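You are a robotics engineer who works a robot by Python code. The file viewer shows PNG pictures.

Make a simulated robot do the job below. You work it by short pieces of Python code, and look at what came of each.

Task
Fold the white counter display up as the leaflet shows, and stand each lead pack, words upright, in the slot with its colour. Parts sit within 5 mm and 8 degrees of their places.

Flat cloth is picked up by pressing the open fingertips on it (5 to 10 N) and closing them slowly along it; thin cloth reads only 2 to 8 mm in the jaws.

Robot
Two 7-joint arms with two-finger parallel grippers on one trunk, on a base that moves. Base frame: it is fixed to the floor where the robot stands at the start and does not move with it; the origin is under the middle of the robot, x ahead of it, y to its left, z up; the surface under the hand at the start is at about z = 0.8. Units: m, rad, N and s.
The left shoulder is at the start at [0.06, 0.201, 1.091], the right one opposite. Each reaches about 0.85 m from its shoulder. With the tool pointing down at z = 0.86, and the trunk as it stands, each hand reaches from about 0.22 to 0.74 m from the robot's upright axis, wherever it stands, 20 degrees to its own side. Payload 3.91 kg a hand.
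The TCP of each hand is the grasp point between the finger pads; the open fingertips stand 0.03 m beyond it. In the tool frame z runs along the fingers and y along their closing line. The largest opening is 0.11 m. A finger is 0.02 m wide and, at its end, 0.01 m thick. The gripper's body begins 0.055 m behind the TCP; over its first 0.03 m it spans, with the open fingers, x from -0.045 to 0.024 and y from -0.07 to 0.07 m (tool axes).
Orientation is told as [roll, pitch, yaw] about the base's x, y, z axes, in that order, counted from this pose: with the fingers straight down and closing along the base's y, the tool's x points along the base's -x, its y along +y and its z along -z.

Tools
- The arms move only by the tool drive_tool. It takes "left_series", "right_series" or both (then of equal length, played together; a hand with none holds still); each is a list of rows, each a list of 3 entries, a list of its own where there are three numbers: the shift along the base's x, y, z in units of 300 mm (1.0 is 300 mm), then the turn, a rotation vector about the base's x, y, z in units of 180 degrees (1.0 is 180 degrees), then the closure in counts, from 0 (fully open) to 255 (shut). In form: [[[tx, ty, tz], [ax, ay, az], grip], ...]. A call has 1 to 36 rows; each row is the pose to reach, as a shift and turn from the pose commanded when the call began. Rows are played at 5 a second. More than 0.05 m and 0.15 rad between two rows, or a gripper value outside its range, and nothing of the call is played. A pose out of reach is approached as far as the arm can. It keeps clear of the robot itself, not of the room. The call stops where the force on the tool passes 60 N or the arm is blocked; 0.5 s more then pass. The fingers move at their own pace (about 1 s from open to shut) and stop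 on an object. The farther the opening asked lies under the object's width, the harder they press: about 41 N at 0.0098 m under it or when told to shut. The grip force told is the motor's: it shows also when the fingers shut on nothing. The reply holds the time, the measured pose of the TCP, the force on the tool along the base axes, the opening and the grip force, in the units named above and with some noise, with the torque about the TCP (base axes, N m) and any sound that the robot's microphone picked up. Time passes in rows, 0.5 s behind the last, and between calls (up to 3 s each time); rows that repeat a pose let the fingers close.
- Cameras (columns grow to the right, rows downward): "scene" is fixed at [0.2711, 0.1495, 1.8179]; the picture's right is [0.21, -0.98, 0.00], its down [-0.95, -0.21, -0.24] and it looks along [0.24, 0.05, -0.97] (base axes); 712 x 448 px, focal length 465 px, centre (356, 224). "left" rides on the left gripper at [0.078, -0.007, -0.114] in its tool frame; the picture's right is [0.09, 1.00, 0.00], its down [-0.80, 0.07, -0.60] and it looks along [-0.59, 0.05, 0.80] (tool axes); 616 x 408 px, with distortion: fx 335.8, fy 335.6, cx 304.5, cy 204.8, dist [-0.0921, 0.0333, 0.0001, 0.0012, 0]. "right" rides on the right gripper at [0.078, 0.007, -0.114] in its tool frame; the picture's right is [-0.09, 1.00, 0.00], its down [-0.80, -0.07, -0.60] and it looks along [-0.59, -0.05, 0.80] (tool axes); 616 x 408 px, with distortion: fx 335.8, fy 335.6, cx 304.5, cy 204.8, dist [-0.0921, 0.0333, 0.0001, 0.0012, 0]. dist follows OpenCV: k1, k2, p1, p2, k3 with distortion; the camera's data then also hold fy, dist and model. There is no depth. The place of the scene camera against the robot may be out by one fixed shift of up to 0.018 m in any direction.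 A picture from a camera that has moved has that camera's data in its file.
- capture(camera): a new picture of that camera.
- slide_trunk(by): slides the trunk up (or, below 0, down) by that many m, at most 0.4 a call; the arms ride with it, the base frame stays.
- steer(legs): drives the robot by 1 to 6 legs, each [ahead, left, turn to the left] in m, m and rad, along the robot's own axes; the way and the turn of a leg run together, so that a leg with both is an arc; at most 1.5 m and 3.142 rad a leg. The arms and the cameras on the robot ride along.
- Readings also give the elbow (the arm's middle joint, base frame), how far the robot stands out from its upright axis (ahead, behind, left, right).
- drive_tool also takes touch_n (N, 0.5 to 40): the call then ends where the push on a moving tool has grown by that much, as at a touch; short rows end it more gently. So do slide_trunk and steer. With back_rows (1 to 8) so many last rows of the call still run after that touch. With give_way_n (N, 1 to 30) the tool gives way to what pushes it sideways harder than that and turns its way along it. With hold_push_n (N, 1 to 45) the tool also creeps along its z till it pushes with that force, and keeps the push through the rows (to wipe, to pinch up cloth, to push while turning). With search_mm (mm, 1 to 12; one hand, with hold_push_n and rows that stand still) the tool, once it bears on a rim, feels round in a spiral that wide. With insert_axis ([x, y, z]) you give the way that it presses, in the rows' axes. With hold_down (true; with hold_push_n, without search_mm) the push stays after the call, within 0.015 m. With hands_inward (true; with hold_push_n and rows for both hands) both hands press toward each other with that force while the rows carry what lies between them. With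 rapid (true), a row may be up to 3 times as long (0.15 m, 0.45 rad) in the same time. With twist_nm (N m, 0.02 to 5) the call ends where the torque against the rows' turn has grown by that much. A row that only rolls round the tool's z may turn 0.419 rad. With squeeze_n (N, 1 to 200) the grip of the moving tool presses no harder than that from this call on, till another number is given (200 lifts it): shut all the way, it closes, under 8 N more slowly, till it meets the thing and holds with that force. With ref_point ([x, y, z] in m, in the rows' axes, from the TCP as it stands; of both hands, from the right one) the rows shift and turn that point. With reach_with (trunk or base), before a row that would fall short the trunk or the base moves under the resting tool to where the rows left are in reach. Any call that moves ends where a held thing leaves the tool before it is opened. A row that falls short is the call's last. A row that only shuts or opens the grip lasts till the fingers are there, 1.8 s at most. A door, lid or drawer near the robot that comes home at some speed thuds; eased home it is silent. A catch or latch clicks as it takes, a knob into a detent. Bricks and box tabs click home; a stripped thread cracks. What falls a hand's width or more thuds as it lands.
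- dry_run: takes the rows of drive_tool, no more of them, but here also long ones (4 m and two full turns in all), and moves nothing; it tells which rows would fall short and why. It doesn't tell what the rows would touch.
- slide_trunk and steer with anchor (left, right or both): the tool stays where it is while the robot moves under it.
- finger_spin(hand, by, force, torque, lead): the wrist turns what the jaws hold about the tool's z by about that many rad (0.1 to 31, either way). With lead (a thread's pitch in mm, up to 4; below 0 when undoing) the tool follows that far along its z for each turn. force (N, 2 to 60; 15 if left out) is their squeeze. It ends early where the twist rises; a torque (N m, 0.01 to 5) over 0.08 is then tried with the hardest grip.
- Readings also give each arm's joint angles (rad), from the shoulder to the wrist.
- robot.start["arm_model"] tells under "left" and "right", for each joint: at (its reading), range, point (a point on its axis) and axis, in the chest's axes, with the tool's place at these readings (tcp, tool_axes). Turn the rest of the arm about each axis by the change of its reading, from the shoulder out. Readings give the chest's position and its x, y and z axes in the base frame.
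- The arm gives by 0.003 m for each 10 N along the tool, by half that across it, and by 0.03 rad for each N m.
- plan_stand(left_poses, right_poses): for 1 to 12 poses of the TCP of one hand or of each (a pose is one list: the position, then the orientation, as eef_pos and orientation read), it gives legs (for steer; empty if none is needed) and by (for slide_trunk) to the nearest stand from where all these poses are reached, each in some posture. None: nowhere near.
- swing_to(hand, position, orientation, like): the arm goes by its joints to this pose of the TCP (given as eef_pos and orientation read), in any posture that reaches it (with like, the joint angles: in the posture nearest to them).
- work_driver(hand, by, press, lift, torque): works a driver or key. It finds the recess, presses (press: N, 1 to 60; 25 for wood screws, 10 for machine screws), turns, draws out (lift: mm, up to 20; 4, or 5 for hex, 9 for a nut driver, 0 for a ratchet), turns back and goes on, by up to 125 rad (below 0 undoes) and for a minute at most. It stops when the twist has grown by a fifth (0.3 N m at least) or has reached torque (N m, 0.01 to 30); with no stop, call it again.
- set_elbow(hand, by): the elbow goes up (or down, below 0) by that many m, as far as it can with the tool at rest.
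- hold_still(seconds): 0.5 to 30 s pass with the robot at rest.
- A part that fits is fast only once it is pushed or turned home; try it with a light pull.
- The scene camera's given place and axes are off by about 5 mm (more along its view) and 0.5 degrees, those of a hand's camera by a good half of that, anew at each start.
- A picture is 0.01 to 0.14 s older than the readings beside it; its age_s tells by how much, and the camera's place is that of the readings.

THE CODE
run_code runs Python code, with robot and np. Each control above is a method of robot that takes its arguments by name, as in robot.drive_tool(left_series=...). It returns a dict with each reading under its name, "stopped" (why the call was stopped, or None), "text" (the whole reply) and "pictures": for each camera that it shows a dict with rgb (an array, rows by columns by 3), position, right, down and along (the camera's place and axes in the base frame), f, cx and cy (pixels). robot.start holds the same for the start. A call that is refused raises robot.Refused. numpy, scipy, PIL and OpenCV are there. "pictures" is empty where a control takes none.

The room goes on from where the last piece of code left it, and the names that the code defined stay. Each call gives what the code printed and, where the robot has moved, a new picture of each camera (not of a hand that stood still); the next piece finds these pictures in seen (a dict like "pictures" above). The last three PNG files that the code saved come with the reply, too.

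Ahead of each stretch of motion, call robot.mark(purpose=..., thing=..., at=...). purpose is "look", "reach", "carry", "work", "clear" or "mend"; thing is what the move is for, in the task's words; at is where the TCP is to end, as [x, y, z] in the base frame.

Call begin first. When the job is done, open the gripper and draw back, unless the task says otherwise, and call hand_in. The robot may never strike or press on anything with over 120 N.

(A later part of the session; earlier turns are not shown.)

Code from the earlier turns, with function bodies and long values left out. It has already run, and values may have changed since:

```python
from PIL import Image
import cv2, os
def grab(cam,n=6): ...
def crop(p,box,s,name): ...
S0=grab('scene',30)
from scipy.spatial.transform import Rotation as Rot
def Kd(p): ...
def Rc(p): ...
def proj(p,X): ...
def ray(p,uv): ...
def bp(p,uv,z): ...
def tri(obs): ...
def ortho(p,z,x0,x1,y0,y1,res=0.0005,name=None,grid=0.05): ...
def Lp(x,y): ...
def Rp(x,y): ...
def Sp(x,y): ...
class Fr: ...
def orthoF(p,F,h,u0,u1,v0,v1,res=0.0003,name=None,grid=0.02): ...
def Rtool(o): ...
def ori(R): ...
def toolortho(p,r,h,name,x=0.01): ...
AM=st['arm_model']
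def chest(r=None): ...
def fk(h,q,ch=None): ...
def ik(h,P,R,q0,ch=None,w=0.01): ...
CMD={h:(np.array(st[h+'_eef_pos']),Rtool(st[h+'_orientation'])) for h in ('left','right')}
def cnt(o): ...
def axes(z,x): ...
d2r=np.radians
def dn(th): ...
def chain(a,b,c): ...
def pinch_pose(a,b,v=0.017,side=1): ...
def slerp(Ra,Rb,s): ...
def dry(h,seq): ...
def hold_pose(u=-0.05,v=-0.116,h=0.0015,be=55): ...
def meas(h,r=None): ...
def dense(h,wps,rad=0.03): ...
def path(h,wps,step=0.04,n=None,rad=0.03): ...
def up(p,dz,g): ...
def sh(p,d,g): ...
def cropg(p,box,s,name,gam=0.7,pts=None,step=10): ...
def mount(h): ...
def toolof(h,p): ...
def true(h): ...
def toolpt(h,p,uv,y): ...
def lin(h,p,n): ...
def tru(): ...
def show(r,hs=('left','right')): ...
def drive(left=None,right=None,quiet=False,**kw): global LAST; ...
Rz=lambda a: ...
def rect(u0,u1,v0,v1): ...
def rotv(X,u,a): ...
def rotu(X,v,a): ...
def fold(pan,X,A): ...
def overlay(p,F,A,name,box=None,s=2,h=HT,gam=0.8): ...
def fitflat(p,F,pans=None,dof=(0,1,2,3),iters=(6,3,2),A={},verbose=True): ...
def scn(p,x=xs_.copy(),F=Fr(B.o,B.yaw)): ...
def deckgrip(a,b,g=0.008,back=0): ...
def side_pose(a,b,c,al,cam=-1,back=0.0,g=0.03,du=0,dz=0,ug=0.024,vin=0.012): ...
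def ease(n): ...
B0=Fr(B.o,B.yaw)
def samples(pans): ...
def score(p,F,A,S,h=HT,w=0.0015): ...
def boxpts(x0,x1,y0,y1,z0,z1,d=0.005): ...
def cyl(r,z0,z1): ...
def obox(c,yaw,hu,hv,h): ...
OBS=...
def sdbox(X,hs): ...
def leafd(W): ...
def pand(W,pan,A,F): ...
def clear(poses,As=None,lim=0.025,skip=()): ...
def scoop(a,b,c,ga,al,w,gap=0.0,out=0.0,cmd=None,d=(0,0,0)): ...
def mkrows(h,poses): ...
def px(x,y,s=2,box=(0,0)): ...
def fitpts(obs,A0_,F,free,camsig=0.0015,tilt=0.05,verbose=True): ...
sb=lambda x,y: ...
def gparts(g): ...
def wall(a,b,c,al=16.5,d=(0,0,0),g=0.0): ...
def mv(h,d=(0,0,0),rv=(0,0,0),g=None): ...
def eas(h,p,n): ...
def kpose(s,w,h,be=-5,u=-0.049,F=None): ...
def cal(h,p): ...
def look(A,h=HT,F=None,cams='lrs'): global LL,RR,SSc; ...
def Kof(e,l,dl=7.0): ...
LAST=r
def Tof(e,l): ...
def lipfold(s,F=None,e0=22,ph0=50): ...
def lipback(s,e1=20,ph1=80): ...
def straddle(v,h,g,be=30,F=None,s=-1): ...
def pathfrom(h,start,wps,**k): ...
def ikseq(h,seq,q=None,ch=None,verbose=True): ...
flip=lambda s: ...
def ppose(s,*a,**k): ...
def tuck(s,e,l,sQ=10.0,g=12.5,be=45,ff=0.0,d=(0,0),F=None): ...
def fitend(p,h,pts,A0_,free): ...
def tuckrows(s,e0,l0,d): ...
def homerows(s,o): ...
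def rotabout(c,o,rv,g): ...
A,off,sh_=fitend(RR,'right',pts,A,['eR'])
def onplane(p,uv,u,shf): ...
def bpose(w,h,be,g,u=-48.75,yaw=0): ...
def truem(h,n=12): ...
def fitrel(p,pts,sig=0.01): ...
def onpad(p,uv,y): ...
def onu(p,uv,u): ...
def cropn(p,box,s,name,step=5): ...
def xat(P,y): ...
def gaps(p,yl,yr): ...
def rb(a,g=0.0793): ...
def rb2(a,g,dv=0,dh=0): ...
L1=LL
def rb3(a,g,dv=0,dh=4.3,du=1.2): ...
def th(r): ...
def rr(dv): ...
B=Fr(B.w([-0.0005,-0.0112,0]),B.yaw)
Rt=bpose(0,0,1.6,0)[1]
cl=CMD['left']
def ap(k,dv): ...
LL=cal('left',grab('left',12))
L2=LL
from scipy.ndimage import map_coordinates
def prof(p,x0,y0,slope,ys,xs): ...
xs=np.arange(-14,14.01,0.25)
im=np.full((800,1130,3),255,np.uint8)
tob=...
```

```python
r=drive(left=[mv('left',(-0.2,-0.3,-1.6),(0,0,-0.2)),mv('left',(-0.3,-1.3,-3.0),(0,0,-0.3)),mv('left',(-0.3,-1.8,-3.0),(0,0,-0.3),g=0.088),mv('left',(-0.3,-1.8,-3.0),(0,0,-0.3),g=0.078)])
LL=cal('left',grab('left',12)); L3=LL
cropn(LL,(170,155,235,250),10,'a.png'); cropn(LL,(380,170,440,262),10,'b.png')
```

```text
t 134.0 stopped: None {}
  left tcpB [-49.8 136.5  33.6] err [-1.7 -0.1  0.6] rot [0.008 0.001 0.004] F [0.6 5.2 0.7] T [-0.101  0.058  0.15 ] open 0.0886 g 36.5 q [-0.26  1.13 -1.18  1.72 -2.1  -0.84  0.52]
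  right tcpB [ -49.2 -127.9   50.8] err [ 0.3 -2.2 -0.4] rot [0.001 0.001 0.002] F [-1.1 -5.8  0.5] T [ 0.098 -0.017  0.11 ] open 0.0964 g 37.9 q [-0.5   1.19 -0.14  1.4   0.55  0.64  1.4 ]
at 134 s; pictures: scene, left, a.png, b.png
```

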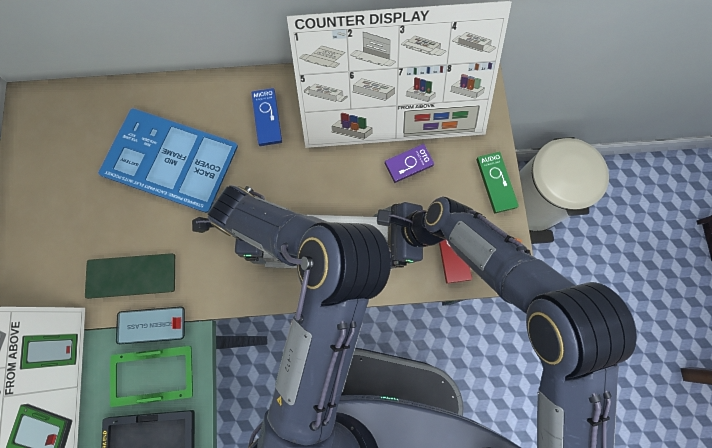

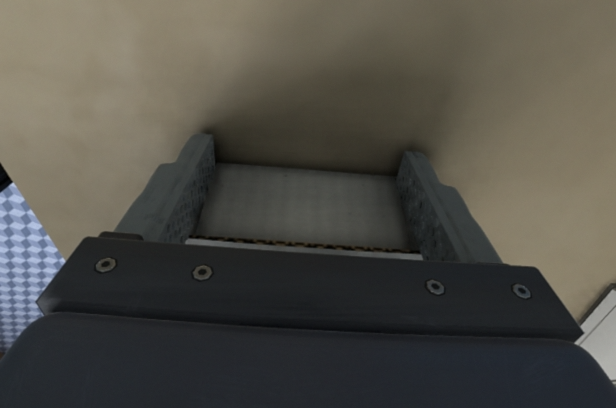

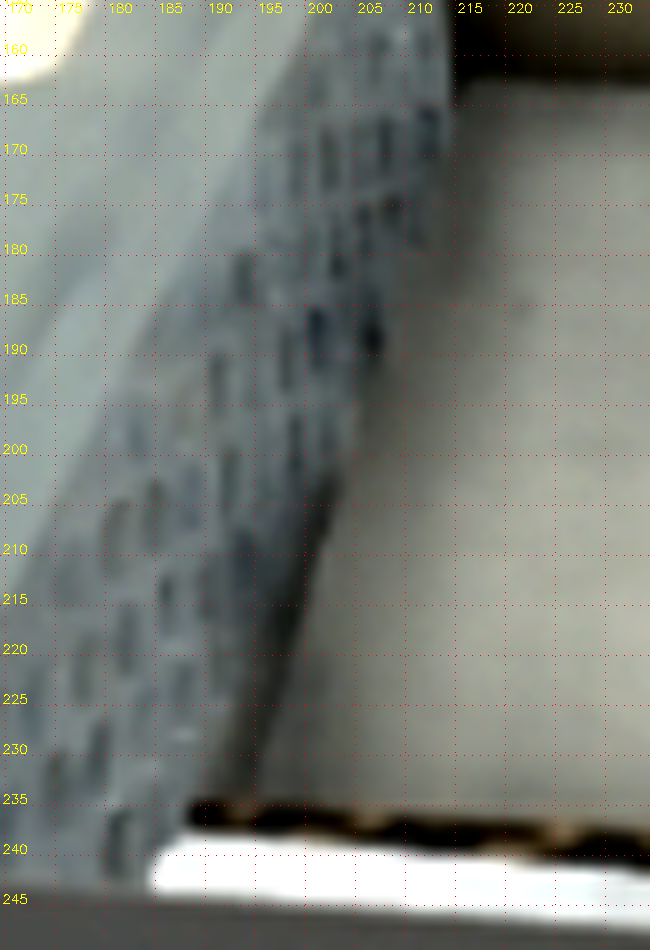

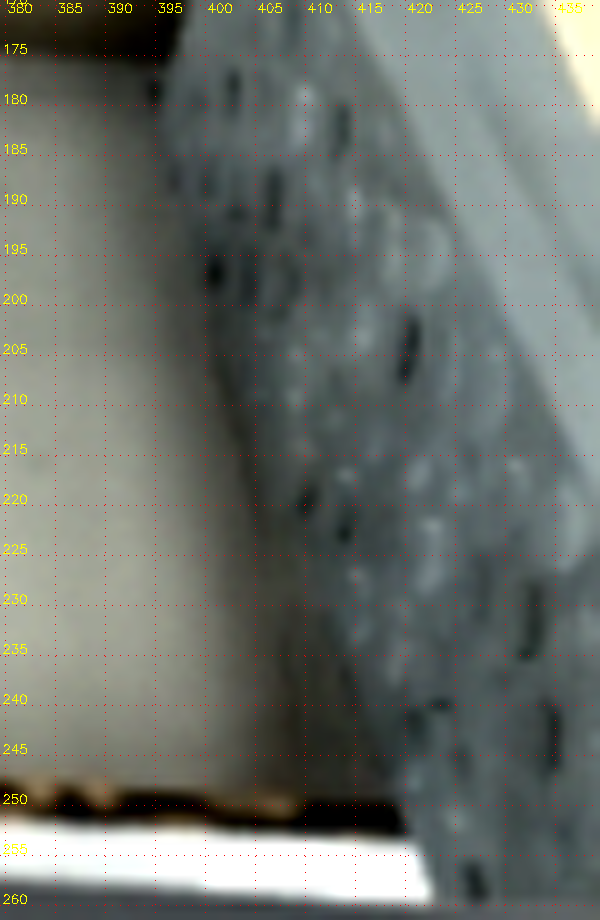

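```python
c0=(CMD['left'][0].copy(),CMD['left'][1].copy()); hng=c0[0]+B.R@np.array([0,-0.0098,-0.034]); r0=(CMD['right'][0].copy(),CMD['right'][1].copy(),0.0868)
def rb4(a,d,g=0.076):
    p=rotabout(c0,hng,(-a,0,0),g); return (p[0]+B.R@np.array([0,d,0.04*max(a,0)])/1000,p[1],g)
seq=((-0.6,6),(-1.4,13),(-0.8,16.5),(2,16.7),(4.5,16.7),(7,16),(8.2,9),(9,3))
r=drive(left=[rb4(a,d) for a,d in seq],right=[rr(-d) for a,d in seq])
print('hinge torque',th(r))
LL=cal('left',grab('left',12))
cropn(LL,(170,150,235,250),10,'a.png'); cropn(LL,(380,165,440,262),10,'b.png')
```

```text
t 136.2 stopped: None {}
  left tcpB [-48.3 142.7  32.3] err [-0.1 -2.1  0.9] rot [-0.004  0.002  0.   ] F [ 0.2 -2.3 -0.3] T [-0.229 -0.031  0.07 ] open 0.0886 g 36.7 q [-0.13  1.07 -1.12  1.67 -2.09 -0.96  0.43]
  right tcpB [ -48.7 -128.4   50.8] err [ 0.8  0.3 -0.4] rot [0.011 0.004 0.   ] F [-1.4  2.1  1.6] T [0.261 0.157 0.06 ] open 0.0964 g 38.0 q [-0.49  1.19 -0.13  1.4   0.56  0.65  1.39]
hinge torque -0.15065963300947888
at 136 s; pictures: scene, left, a.png, b.png
```

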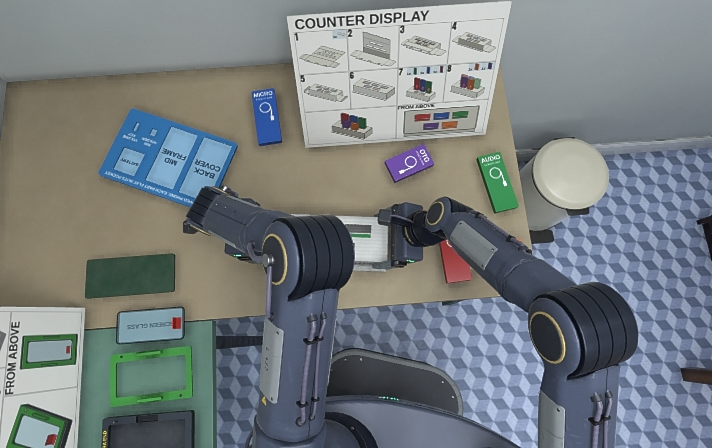

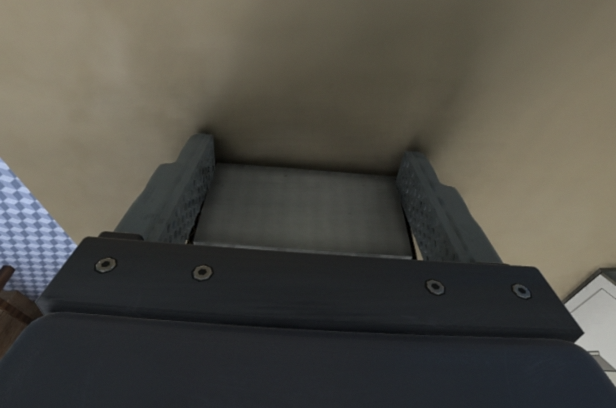

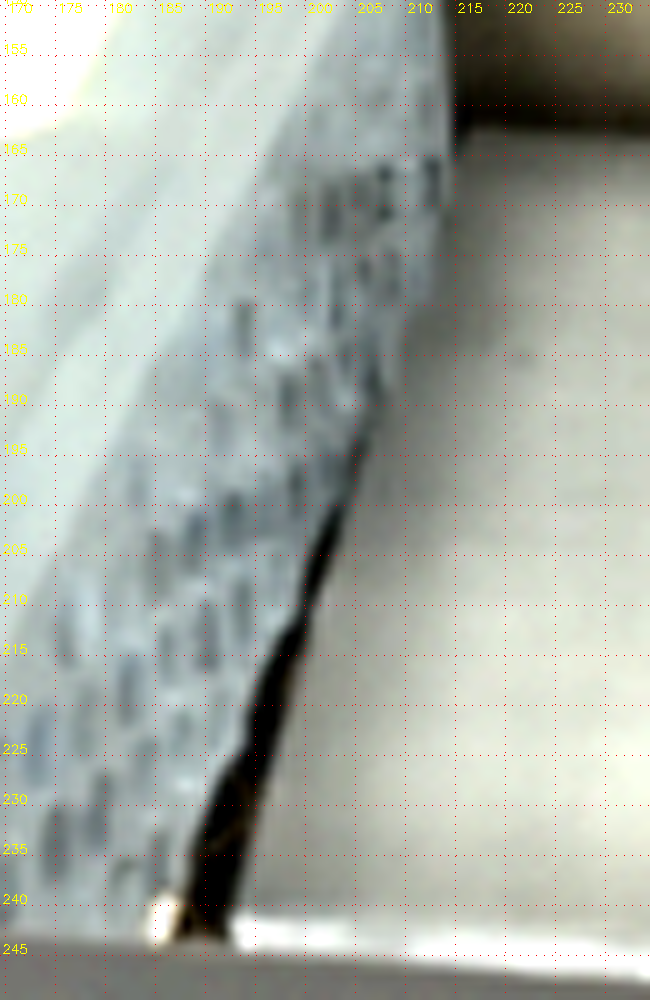

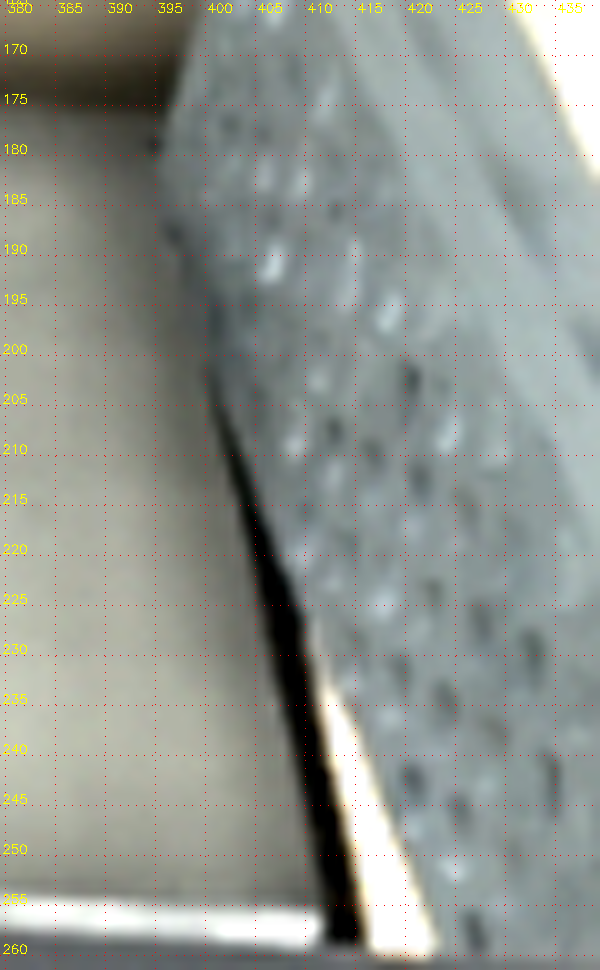

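```python
tob,tow=fitrel(LL,[((-93.75,133.4,1.2),(215.8,162.7)),((-4.0,133.4,1.2),(395.5,176.5))],sig=0.001); print(tob(LL['tool'][0]))
gaps(LL,235,250)
SSc=scn(grab('scene',12))
orthoF(SSc,B0,0.0155,-0.2,0.38,-0.46,0.26,res=0.0005,name='a.png',grid=0.05)
print({k:(B0.l(F.o).round(3),round(np.degrees(F.yaw-B0.yaw),1),hs) for k,(F,hs) in OBS.items()})
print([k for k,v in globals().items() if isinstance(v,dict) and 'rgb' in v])
print(AM['right']['range'],AM['left']['range'])
```

```text
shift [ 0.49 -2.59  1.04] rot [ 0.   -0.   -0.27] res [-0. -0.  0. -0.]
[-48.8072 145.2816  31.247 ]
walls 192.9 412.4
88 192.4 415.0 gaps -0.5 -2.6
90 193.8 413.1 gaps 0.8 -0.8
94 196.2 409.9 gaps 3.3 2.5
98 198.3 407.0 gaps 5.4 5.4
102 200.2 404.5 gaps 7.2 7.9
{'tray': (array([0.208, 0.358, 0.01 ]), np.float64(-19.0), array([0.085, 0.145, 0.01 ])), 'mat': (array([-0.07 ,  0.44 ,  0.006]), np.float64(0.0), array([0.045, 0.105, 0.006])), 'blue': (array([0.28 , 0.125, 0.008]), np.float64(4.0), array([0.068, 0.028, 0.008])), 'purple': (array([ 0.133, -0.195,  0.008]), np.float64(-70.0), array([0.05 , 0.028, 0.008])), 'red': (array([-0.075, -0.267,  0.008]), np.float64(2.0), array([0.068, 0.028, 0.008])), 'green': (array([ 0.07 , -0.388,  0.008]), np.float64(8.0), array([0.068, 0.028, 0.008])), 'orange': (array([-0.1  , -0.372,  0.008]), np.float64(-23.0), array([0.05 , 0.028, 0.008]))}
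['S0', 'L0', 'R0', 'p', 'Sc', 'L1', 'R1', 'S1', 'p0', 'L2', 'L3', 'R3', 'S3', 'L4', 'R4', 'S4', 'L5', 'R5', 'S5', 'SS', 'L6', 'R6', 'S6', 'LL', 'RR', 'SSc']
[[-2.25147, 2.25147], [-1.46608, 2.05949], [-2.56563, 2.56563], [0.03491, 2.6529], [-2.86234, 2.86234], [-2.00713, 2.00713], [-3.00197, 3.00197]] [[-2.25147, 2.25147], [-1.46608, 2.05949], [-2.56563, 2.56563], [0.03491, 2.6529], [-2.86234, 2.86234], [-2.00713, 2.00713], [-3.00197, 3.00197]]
at 136 s; pictures: a.png
```

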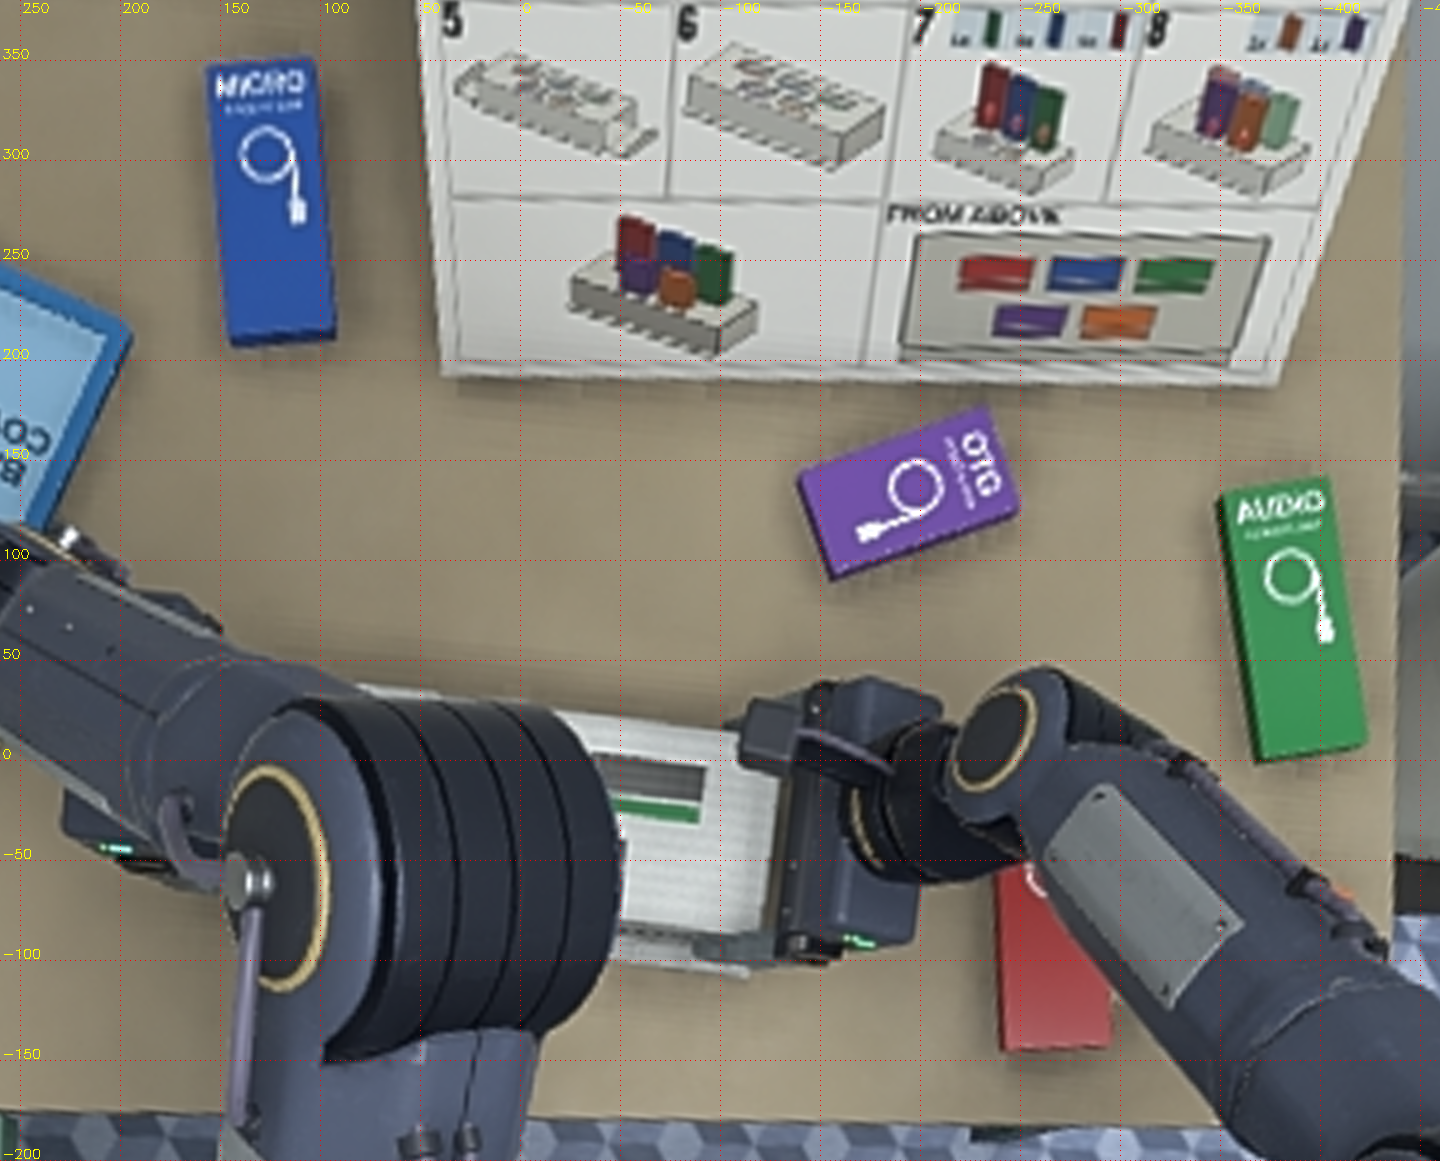

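```python
A.update(eL=90,lL=90)
Sst=scn(dict(robot.start['pictures']['scene'])); Sst['rgb']=S0['rgb']
ims=[]
for k in ('blue','green','red','purple','orange'):
    F,hs=OBS[k]
    ims.append(orthoF(Sst if k in('red','orange') else SSc,Fr(np.r_[F.o[:2],0.8],F.yaw),0.0155,-0.08,0.08,-0.04,0.04,res=0.00025,grid=0.01))
Image.fromarray(np.hstack(ims)).save('a.png')
Image.fromarray(cv2.resize(S0['rgb'],None,fx=2,fy=2,interpolation=cv2.INTER_CUBIC)).save('b.png')
p,R,P=fk('left',LAST['left_joint angles']); print(P.round(3),p); print(np.linalg.norm(np.diff(np.vstack([P,p]),axis=0),axis=1).round(3))
print(LAST['text'])
```

```text
[[0.061 0.147 0.941]
 [0.061 0.202 1.092]
 [0.149 0.208 1.141]
 [0.356 0.223 1.256]
 [0.379 0.29  1.186]
 [0.428 0.432 1.036]
 [0.431 0.419 0.968]] [0.4357 0.3939 0.835 ]
[0.161 0.101 0.237 0.1   0.212 0.07  0.135]
time_s: 136.2
left_eef_pos: [0.4377, 0.3931, 0.8329]
left_orientation: [-0.001, -0.189, -1.4]
left_contact_force: [0.6, -2.2, -0.3]
left_torque: [-0.22, -0.07, 0.07]
left_opening: 0.0886
left_grasp_force: 36.7
left_joint angles: [-0.126, 1.072, -1.115, 1.67, -2.087, -0.956, 0.433]
left_elbow: [0.3572, 0.2208, 1.2575]
right_eef_pos: [0.4828, 0.1267, 0.8509]
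right_orientation: [-0.008, 0.538, -1.399]
right_contact_force: [-1.7, 1.8, 1.6]
right_torque: [0.23, 0.2, 0.06]
right_opening: 0.0964
right_grasp_force: 38.0
right_joint angles: [-0.489, 1.187, -0.129, 1.396, 0.555, 0.646, 1.393]
right_elbow: [0.3384, -0.1098, 1.2606]
left joints allow a turn about the tool's z of: [3.84, -2.618]
right joints allow a turn about the tool's z of: [1.92, -5.411]
trunk travel left (down, up): [-0.535, 0.055]
robot x, y, heading: [-0.003, 0.0003, -0.003]
stands out: [0.553, 0.287, 0.517, 0.295]
chest position: [0.0028, 0.0018, 1.0917]
chest axes: [[1.0, 0.0, -0.0024], [0.0, 1.0, -0.001], [0.0024, 0.001, 1.0]]
at 136 s; pictures: a.png, b.png
```

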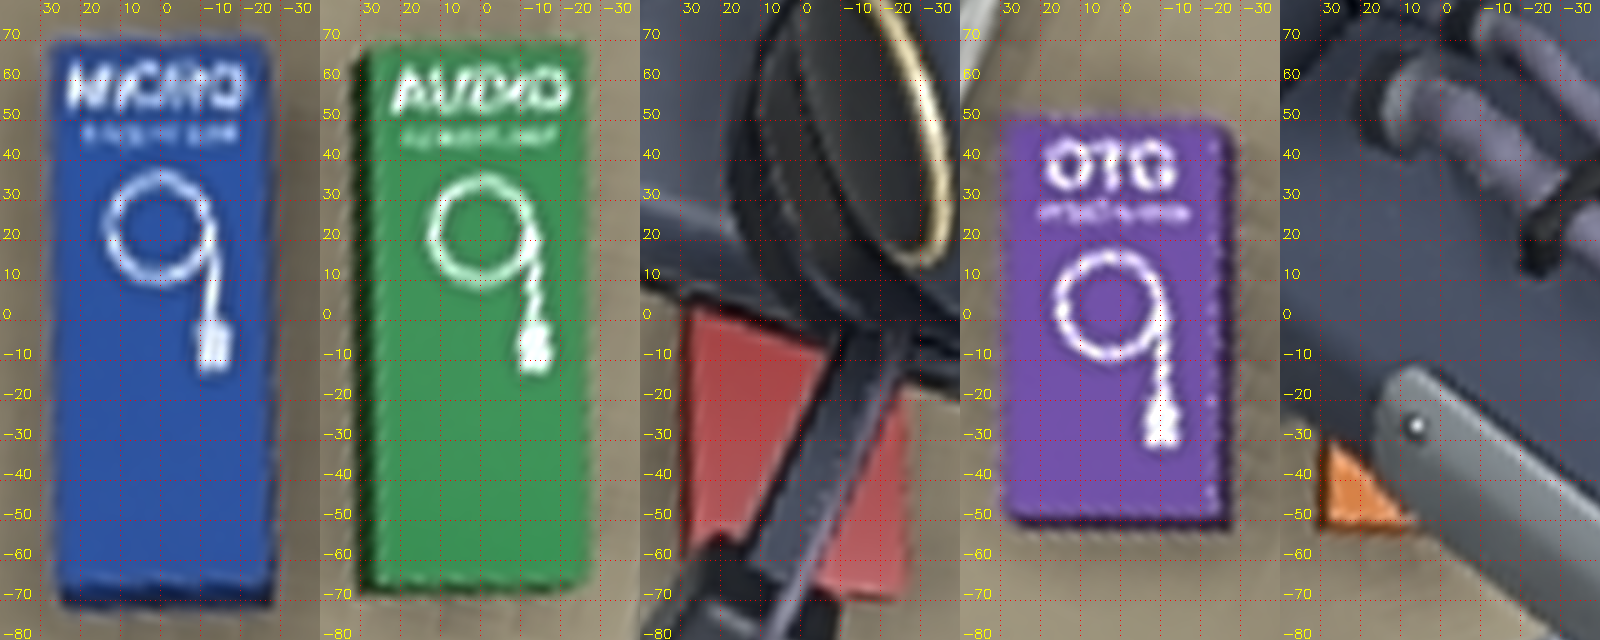

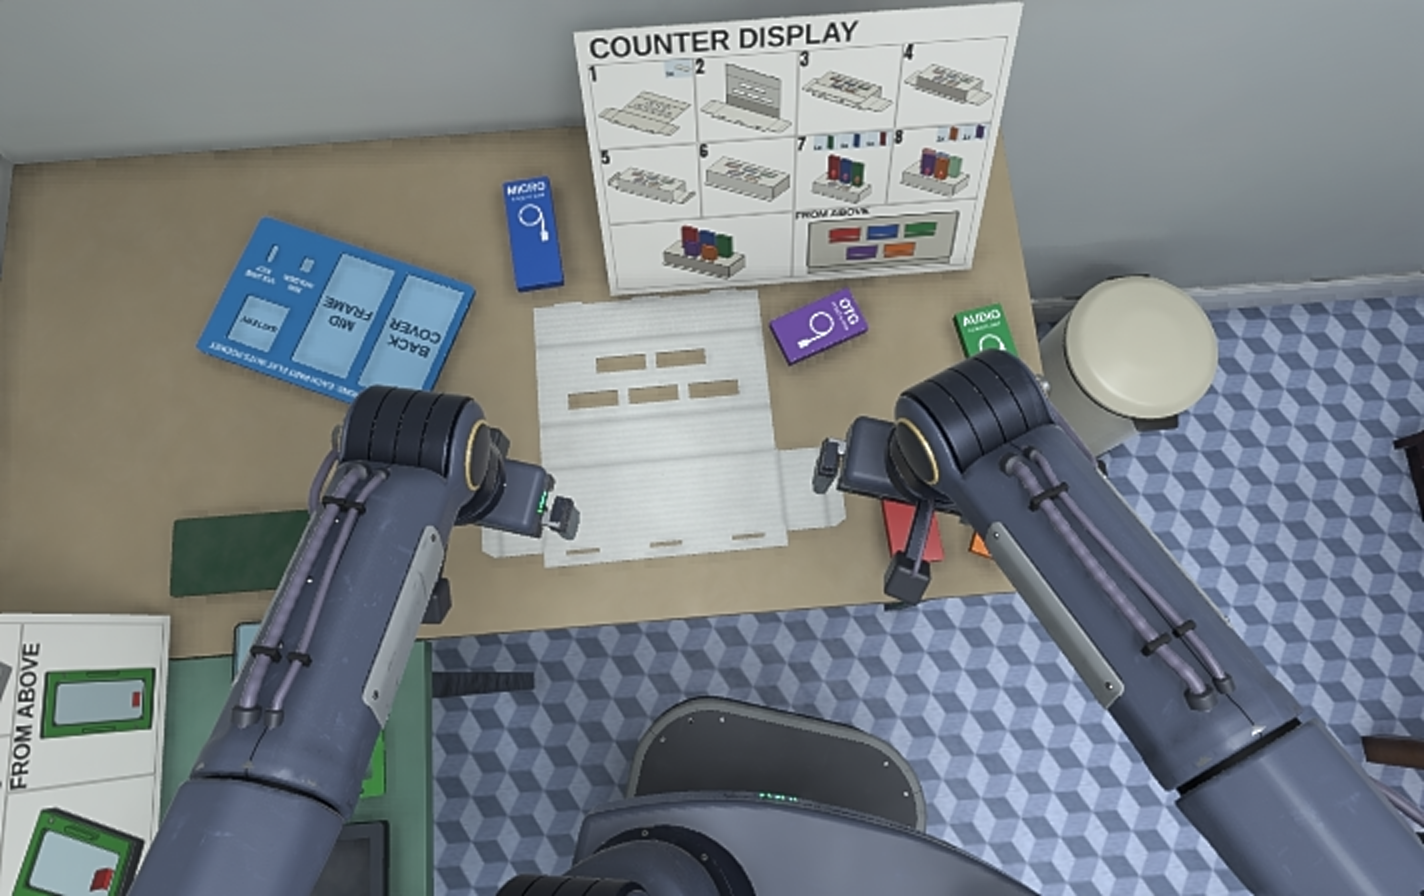

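```python
PK={}
for k,(du,dv,dy,L_) in dict(blue=(3.3,0,0.9,133),green=(2,0.8,0,133),purple=(1.3,3.2,-0.5,98),red=(-2,1.5,0,133),orange=(-1.5,1,0,98)).items():
    F=OBS[k][0]; o=F.w([du/1000,dv/1000,0]); o[2]=0.80775
    PK[k]=(Fr(o,F.yaw+d2r(dy)),L_/1000)
SL=dict(red=(-27.7,68.5),blue=(-27.7,0),green=(-27.7,-68.5),purple=(-68.2,34.25),orange=(-68.2,-34.25))
def gr(k,al,ht=85,fl=False,low=2.5):
    a=d2r(al); z=np.array([-np.sin(a),0,-np.cos(a)]); x=np.array([-np.cos(a),0,np.sin(a)])
    tip=np.array([-PK[k][1]/2+(ht-2.5)/1000,0,(-7.75+low+10*abs(np.sin(a)))/1000])
    return tip-0.03*z,axes(z,-x if fl else x)
def pick(k,G,g=0.075,back=0,up=0):
    F=PK[k][0]; R=F.R@G[1]; return (F.w(G[0])-back*R[:,2]+[0,0,up],R,g)
RS=np.array([[0,0,-1.],[0,1,0],[1,0,0]])
def place(k,G,g=0.0,up=0,back=0,d=(0,0)):
    c=np.array([(SL[k][0]+d[0])/1000,(SL[k][1]+d[1])/1000,0.0025+PK[k][1]/2+up]); R=B.R@RS@G[1]
    return (B.w(c+RS@G[0])-back*R[:,2],R,g)
def rpy(R): return Rot.from_matrix(R@np.diag([-1.,1,-1])).as_euler('xyz')
def pl(s): return list(map(float,np.r_[s[0],rpy(s[1])]))
print(pl(CMD['left']),LAST['left_orientation'])
def stand(L=None,R=None):
    kw={}
    if L: kw['left_poses']=[pl(s) for s in L]
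    if R: kw['right_poses']=[pl(s) for s in R]
    r=robot.plan_stand(**kw)
    return r if r is None else {k:v for k,v in r.items() if k in('legs','by')} or r.get('text')
for al in (10,25,40):
    for k,h in (('blue','L'),('green','R'),('red','R'),('purple','L'),('purple','R'),('orange','R')):
        G=gr(k,al)
        print(al,k,h,'pick',stand(**{h:[pick(k,G)]}),'place',stand(**{h:[place(k,G),place(k,G,up=0.06)]}),'both',stand(**{h:[pick(k,G),place(k,G),place(k,G,up=0.06)]}))
```

```text
[0.43700479994003366, 0.3961726069505651, 0.8313990919718744, 0.0008333050206844606, -0.18500271996934936, -1.4018408816617018] [-0.001, -0.189, -1.4]
10 blue L pick {'legs': [[0.3, 0.15, 0.0]], 'by': -0.3} place {'legs': [], 'by': 0.0} both {'legs': [[0.3, 0.15, 0.0]], 'by': -0.3}
10 green R pick {'legs': [[0.15, 0.075, 0.0]], 'by': 0.0} place {'legs': [], 'by': 0.0} both {'legs': [[0.075, 0.0, 0.0], [0.0, 0.0, 0.524]], 'by': 0.0}
10 red R pick {'legs': [[0.075, 0.0, 0.0]], 'by': 0.0} place {'legs': [[0.0, 0.075, 0.0]], 'by': 0.0} both {'legs': [[0.0, 0.075, 0.0]], 'by': 0.0}
10 purple L pick {'legs': [[0.15, -0.075, 0.0]], 'by': 0.0} place {'legs': [[0.0, -0.075, 0.0]], 'by': 0.0} both {'legs': [[0.15, -0.15, 0.0]], 'by': 0.0}
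10 purple R pick {'legs': [[0.15, 0.0, 0.0], [0.0, 0.0, 0.262]], 'by': 0.0} place {'legs': [[0.0, 0.0, 0.262]], 'by': 0.0} both {'legs': [[0.075, 0.0, 0.0], [0.0, 0.0, 0.524]], 'by': 0.0}
10 orange R pick {'legs': [], 'by': 0.0} place {'legs': [], 'by': 0.0} both {'legs': [], 'by': 0.0}
25 blue L pick {'legs': [[0.3, 0.15, 0.0], [0.0, 0.0, -0.262]], 'by': -0.3} place {'legs': [], 'by': 0.0} both {'legs': [[0.3, 0.15, 0.0]], 'by': -0.3}
25 green R pick {'legs': [[0.225, 0.075, 0.0], [0.0, 0.0, 0.262]], 'by': 0.0} place {'legs': [], 'by': 0.0} both {'legs': [[0.15, 0.0, 0.0], [0.0, 0.0, 0.524]], 'by': 0.0}
25 red R pick {'legs': [[0.075, 0.0, 0.0]], 'by': 0.0} place {'legs': [[0.0, 0.075, 0.0]], 'by': 0.0} both {'legs': [[0.075, 0.075, 0.0]], 'by': 0.0}
25 purple L pick {'legs': [[0.15, -0.075, 0.0], [0.0, 0.0, -0.262]], 'by': 0.0} place {'legs': [[0.0, -0.075, 0.0]], 'by': 0.0} both {'legs': [[0.15, -0.15, 0.0], [0.0, 0.0, -0.262]], 'by': 0.0}
25 purple R pick {'legs': [[0.15, 0.075, 0.0], [0.0, 0.0, 0.262]], 'by': 0.0} place {'legs': [], 'by': 0.0} both {'legs': [[0.15, 0.0, 0.0], [0.0, 0.0, 0.524]], 'by': 0.0}
25 orange R pick {'legs': [[0.075, 0.0, 0.0]], 'by': 0.0} place {'legs': [], 'by': 0.0} both {'legs': [[0.075, 0.075, 0.0]], 'by': -0.1}
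40 blue L pick {'legs': [[0.3, 0.15, 0.0], [0.0, 0.0, -0.524]], 'by': -0.3} place {'legs': [], 'by': 0.0} both {'legs': None, 'by': None}
40 green R pick {'legs': [[0.225, 0.075, 0.0], [0.0, 0.0, 0.262]], 'by': 0.0} place {'legs': [], 'by': 0.0} both {'legs': [[0.15, 0.0, 0.0], [0.0, 0.0, 0.524]], 'by': 0.0}
40 red R pick {'legs': [[0.15, 0.0, 0.0]], 'by': 0.0} place {'legs': [[0.0, 0.075, 0.0]], 'by': 0.0} both {'legs': [[0.075, 0.0, 0.0], [0.0, 0.0, 0.262]], 'by': 0.0}
40 purple L pick {'legs': [[0.15, -0.075, 0.0], [0.0, 0.0, -0.524]], 'by': 0.0} place {'legs': [], 'by': 0.0} both {'legs': [[0.15, -0.15, 0.0], [0.0, 0.0, -0.524]], 'by': 0.0}
40 purple R pick {'legs': [[0.225, 0.075, 0.0], [0.0, 0.0, 0.262]], 'by': 0.0} place {'legs': [[0.0, 0.075, 0.0]], 'by': 0.0} both {'legs': [[0.075, 0.0, 0.0], [0.0, 0.0, 1.047]], 'by': 0.0}
40 orange R pick {'legs': [[0.15, 0.0, 0.0]], 'by': 0.0} place {'legs': [], 'by': 0.0} both {'legs': [[0.075, 0.0, 0.0], [0.0, 0.0, 0.262]], 'by': 0.0}
at 136 s; pictures: scene
```

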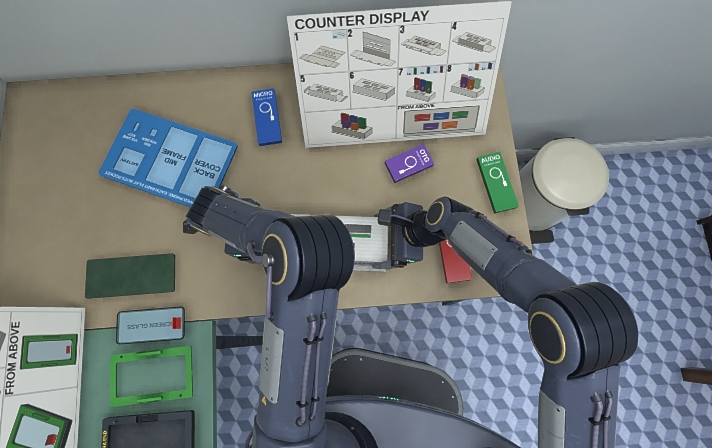

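```python
W0=Fr(np.array([0,0,0.]),0.)
i1=orthoF(Sst,W0,0.03,-0.1,0.6,-0.6,0.9,res=0.001,grid=0.1)
i2=orthoF(Sst,W0,0.8,0.0,0.6,-0.6,0.9,res=0.001,grid=0.1)
Image.fromarray(np.vstack([i1,i2])).save('a.png')
RR=cal('right',grab('right',6))
ims=[globals()[k]['rgb'] for k in ('L0','R0','R3','R4','L5','R5','L6','R6','RR')]
im=np.vstack([np.hstack(ims[i:i+3]) for i in (0,3,6)]); Image.fromarray((255*(im/255.)**0.65).astype(np.uint8)).save('b.png')
print({k:v for k,v in robot.start.items() if k not in('pictures','arm_model','text')})
```

```text
{'stopped': None, 'time_s': 0.0, 'left_eef_pos': [0.3669, 0.3466, 1.0646], 'left_orientation': [0.0, 0.002, -0.002], 'left_contact_force': [-0.2, -0.5, 0.0], 'left_torque': [0.01, 0.0, -0.02], 'left_opening': 0.11, 'left_grasp_force': 0.1, 'left_joint angles': [0.209, 0.075, -0.026, 1.885, -0.377, 1.126, -0.082], 'left_elbow': [0.0833, 0.321, 1.4067], 'right_eef_pos': [0.4443, 0.028, 1.0878], 'right_orientation': [-0.003, 0.003, 0.0], 'right_contact_force': [-0.1, 0.3, -0.1], 'right_torque': [0.02, 0.01, -0.01], 'right_opening': 0.11, 'right_grasp_force': 0.0, 'right_joint angles': [-0.733, 0.663, -0.145, 1.435, -0.206, 1.26, 0.693], 'right_elbow': [0.2138, -0.162, 1.3884], 'trunk travel left (down, up)': [-0.535, 0.055], 'robot x, y, heading': [-0.003, 0.0003, -0.003], 'stands out': [0.497, 0.287, 0.416, 0.298], 'chest position': [0.0015, 0.0003, 1.0905], 'chest axes': [[1.0, 0.0, -0.0015], [0.0, 1.0, -0.0009], [0.0015, 0.0009, 1.0]]}
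at 136 s; pictures: a.png, b.png
```

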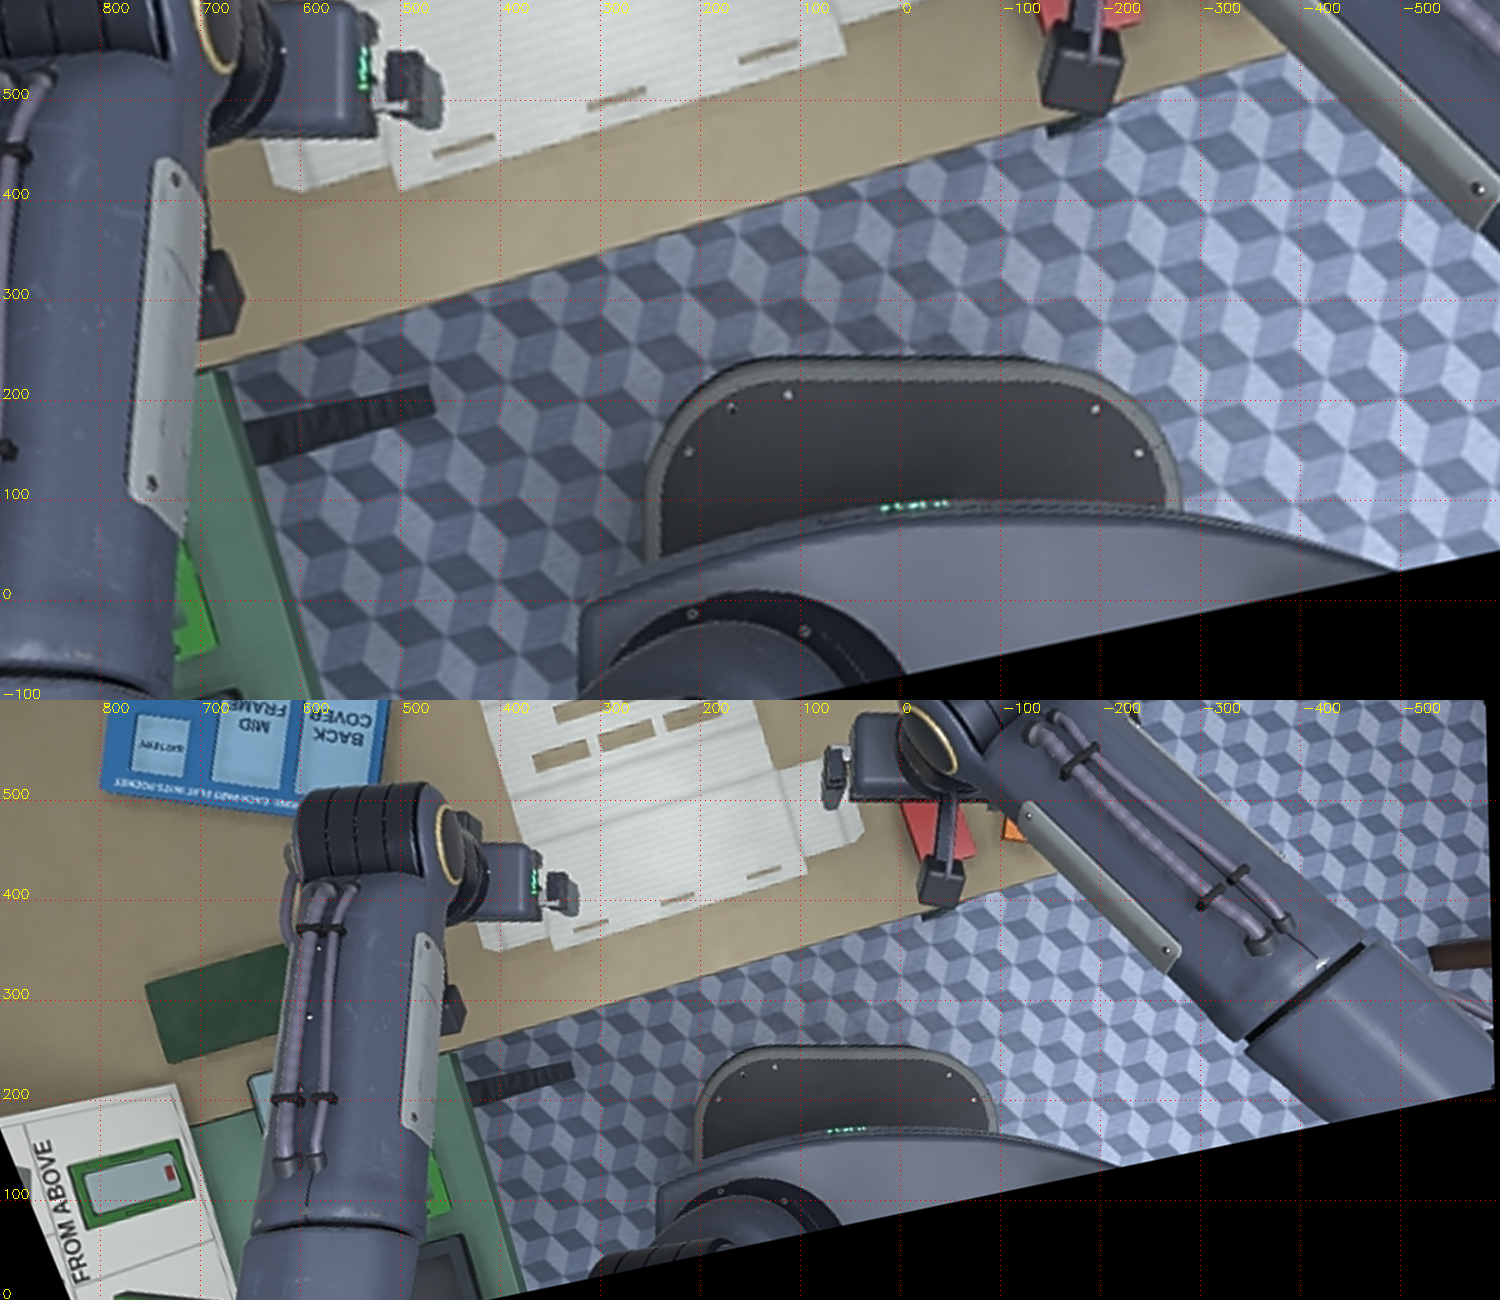

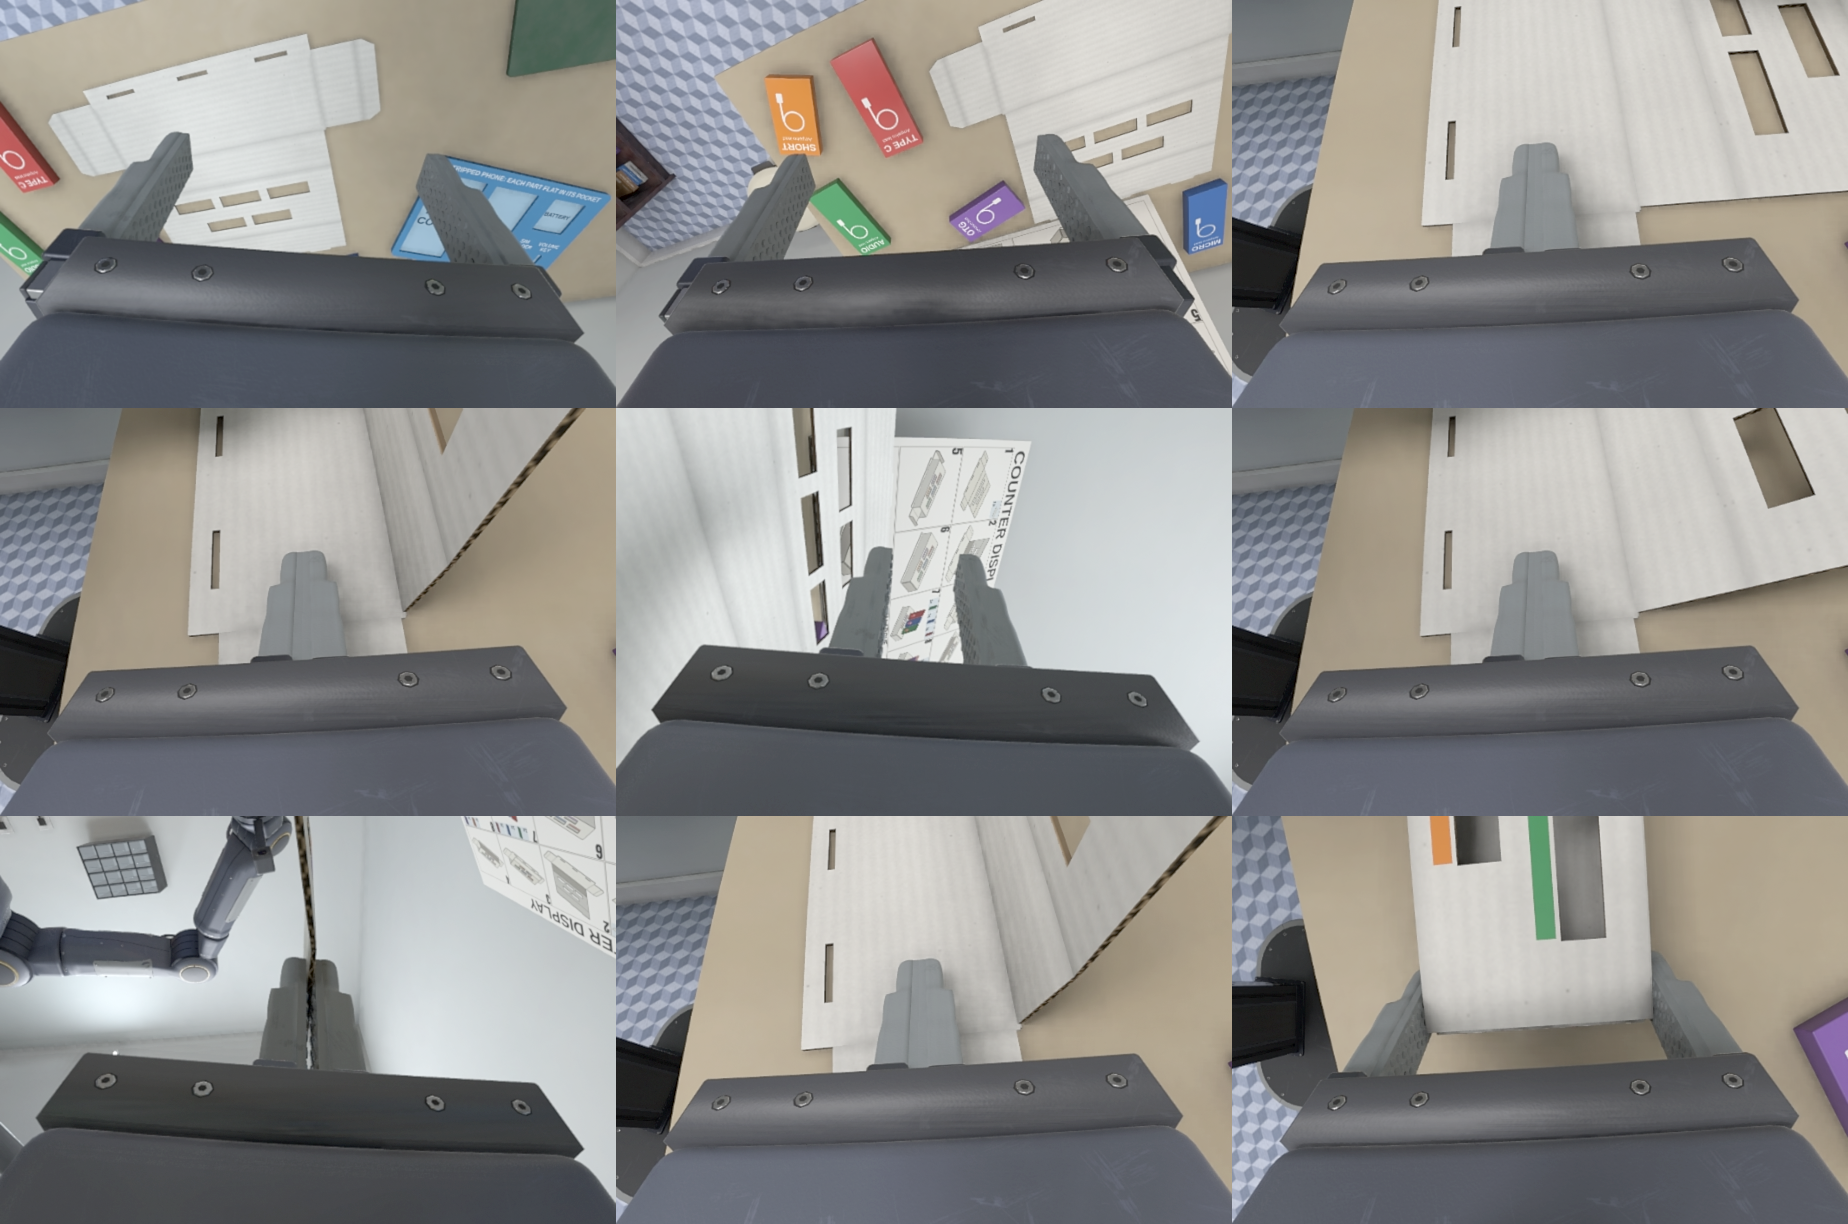

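```python
for uv,z in (((10,81.5),0.8),((150,73),0.8),((285,63.5),0.8),((620,145.5),0.0),((705,141),0.0),((520,152),0.0),((705,132),0.1)):
    print(uv,z,(B0.l(np.ravel(bp(SSc,uv,z)))*1000).round(0))
cropg(SSc,(500,110,712,200),6,'a.png',gam=0.7)
cropg(SSc,(200,30,330,110),8,'b.png',gam=0.7)
```

```text
(10, 81.5) 0.8 [436. 740.   0.]
(150, 73) 0.8 [428. 403.   0.]
(285, 63.5) 0.8 [424.  75.   0.]
(620, 145.5) 0.0 [  439. -1211.  -800.]
(705, 141) 0.0 [  427. -1571.  -800.]
(520, 152) 0.0 [ 449. -789. -800.]
(705, 132) 0.1 [  427. -1497.  -700.]
at 136 s; pictures: a.png, b.png
```

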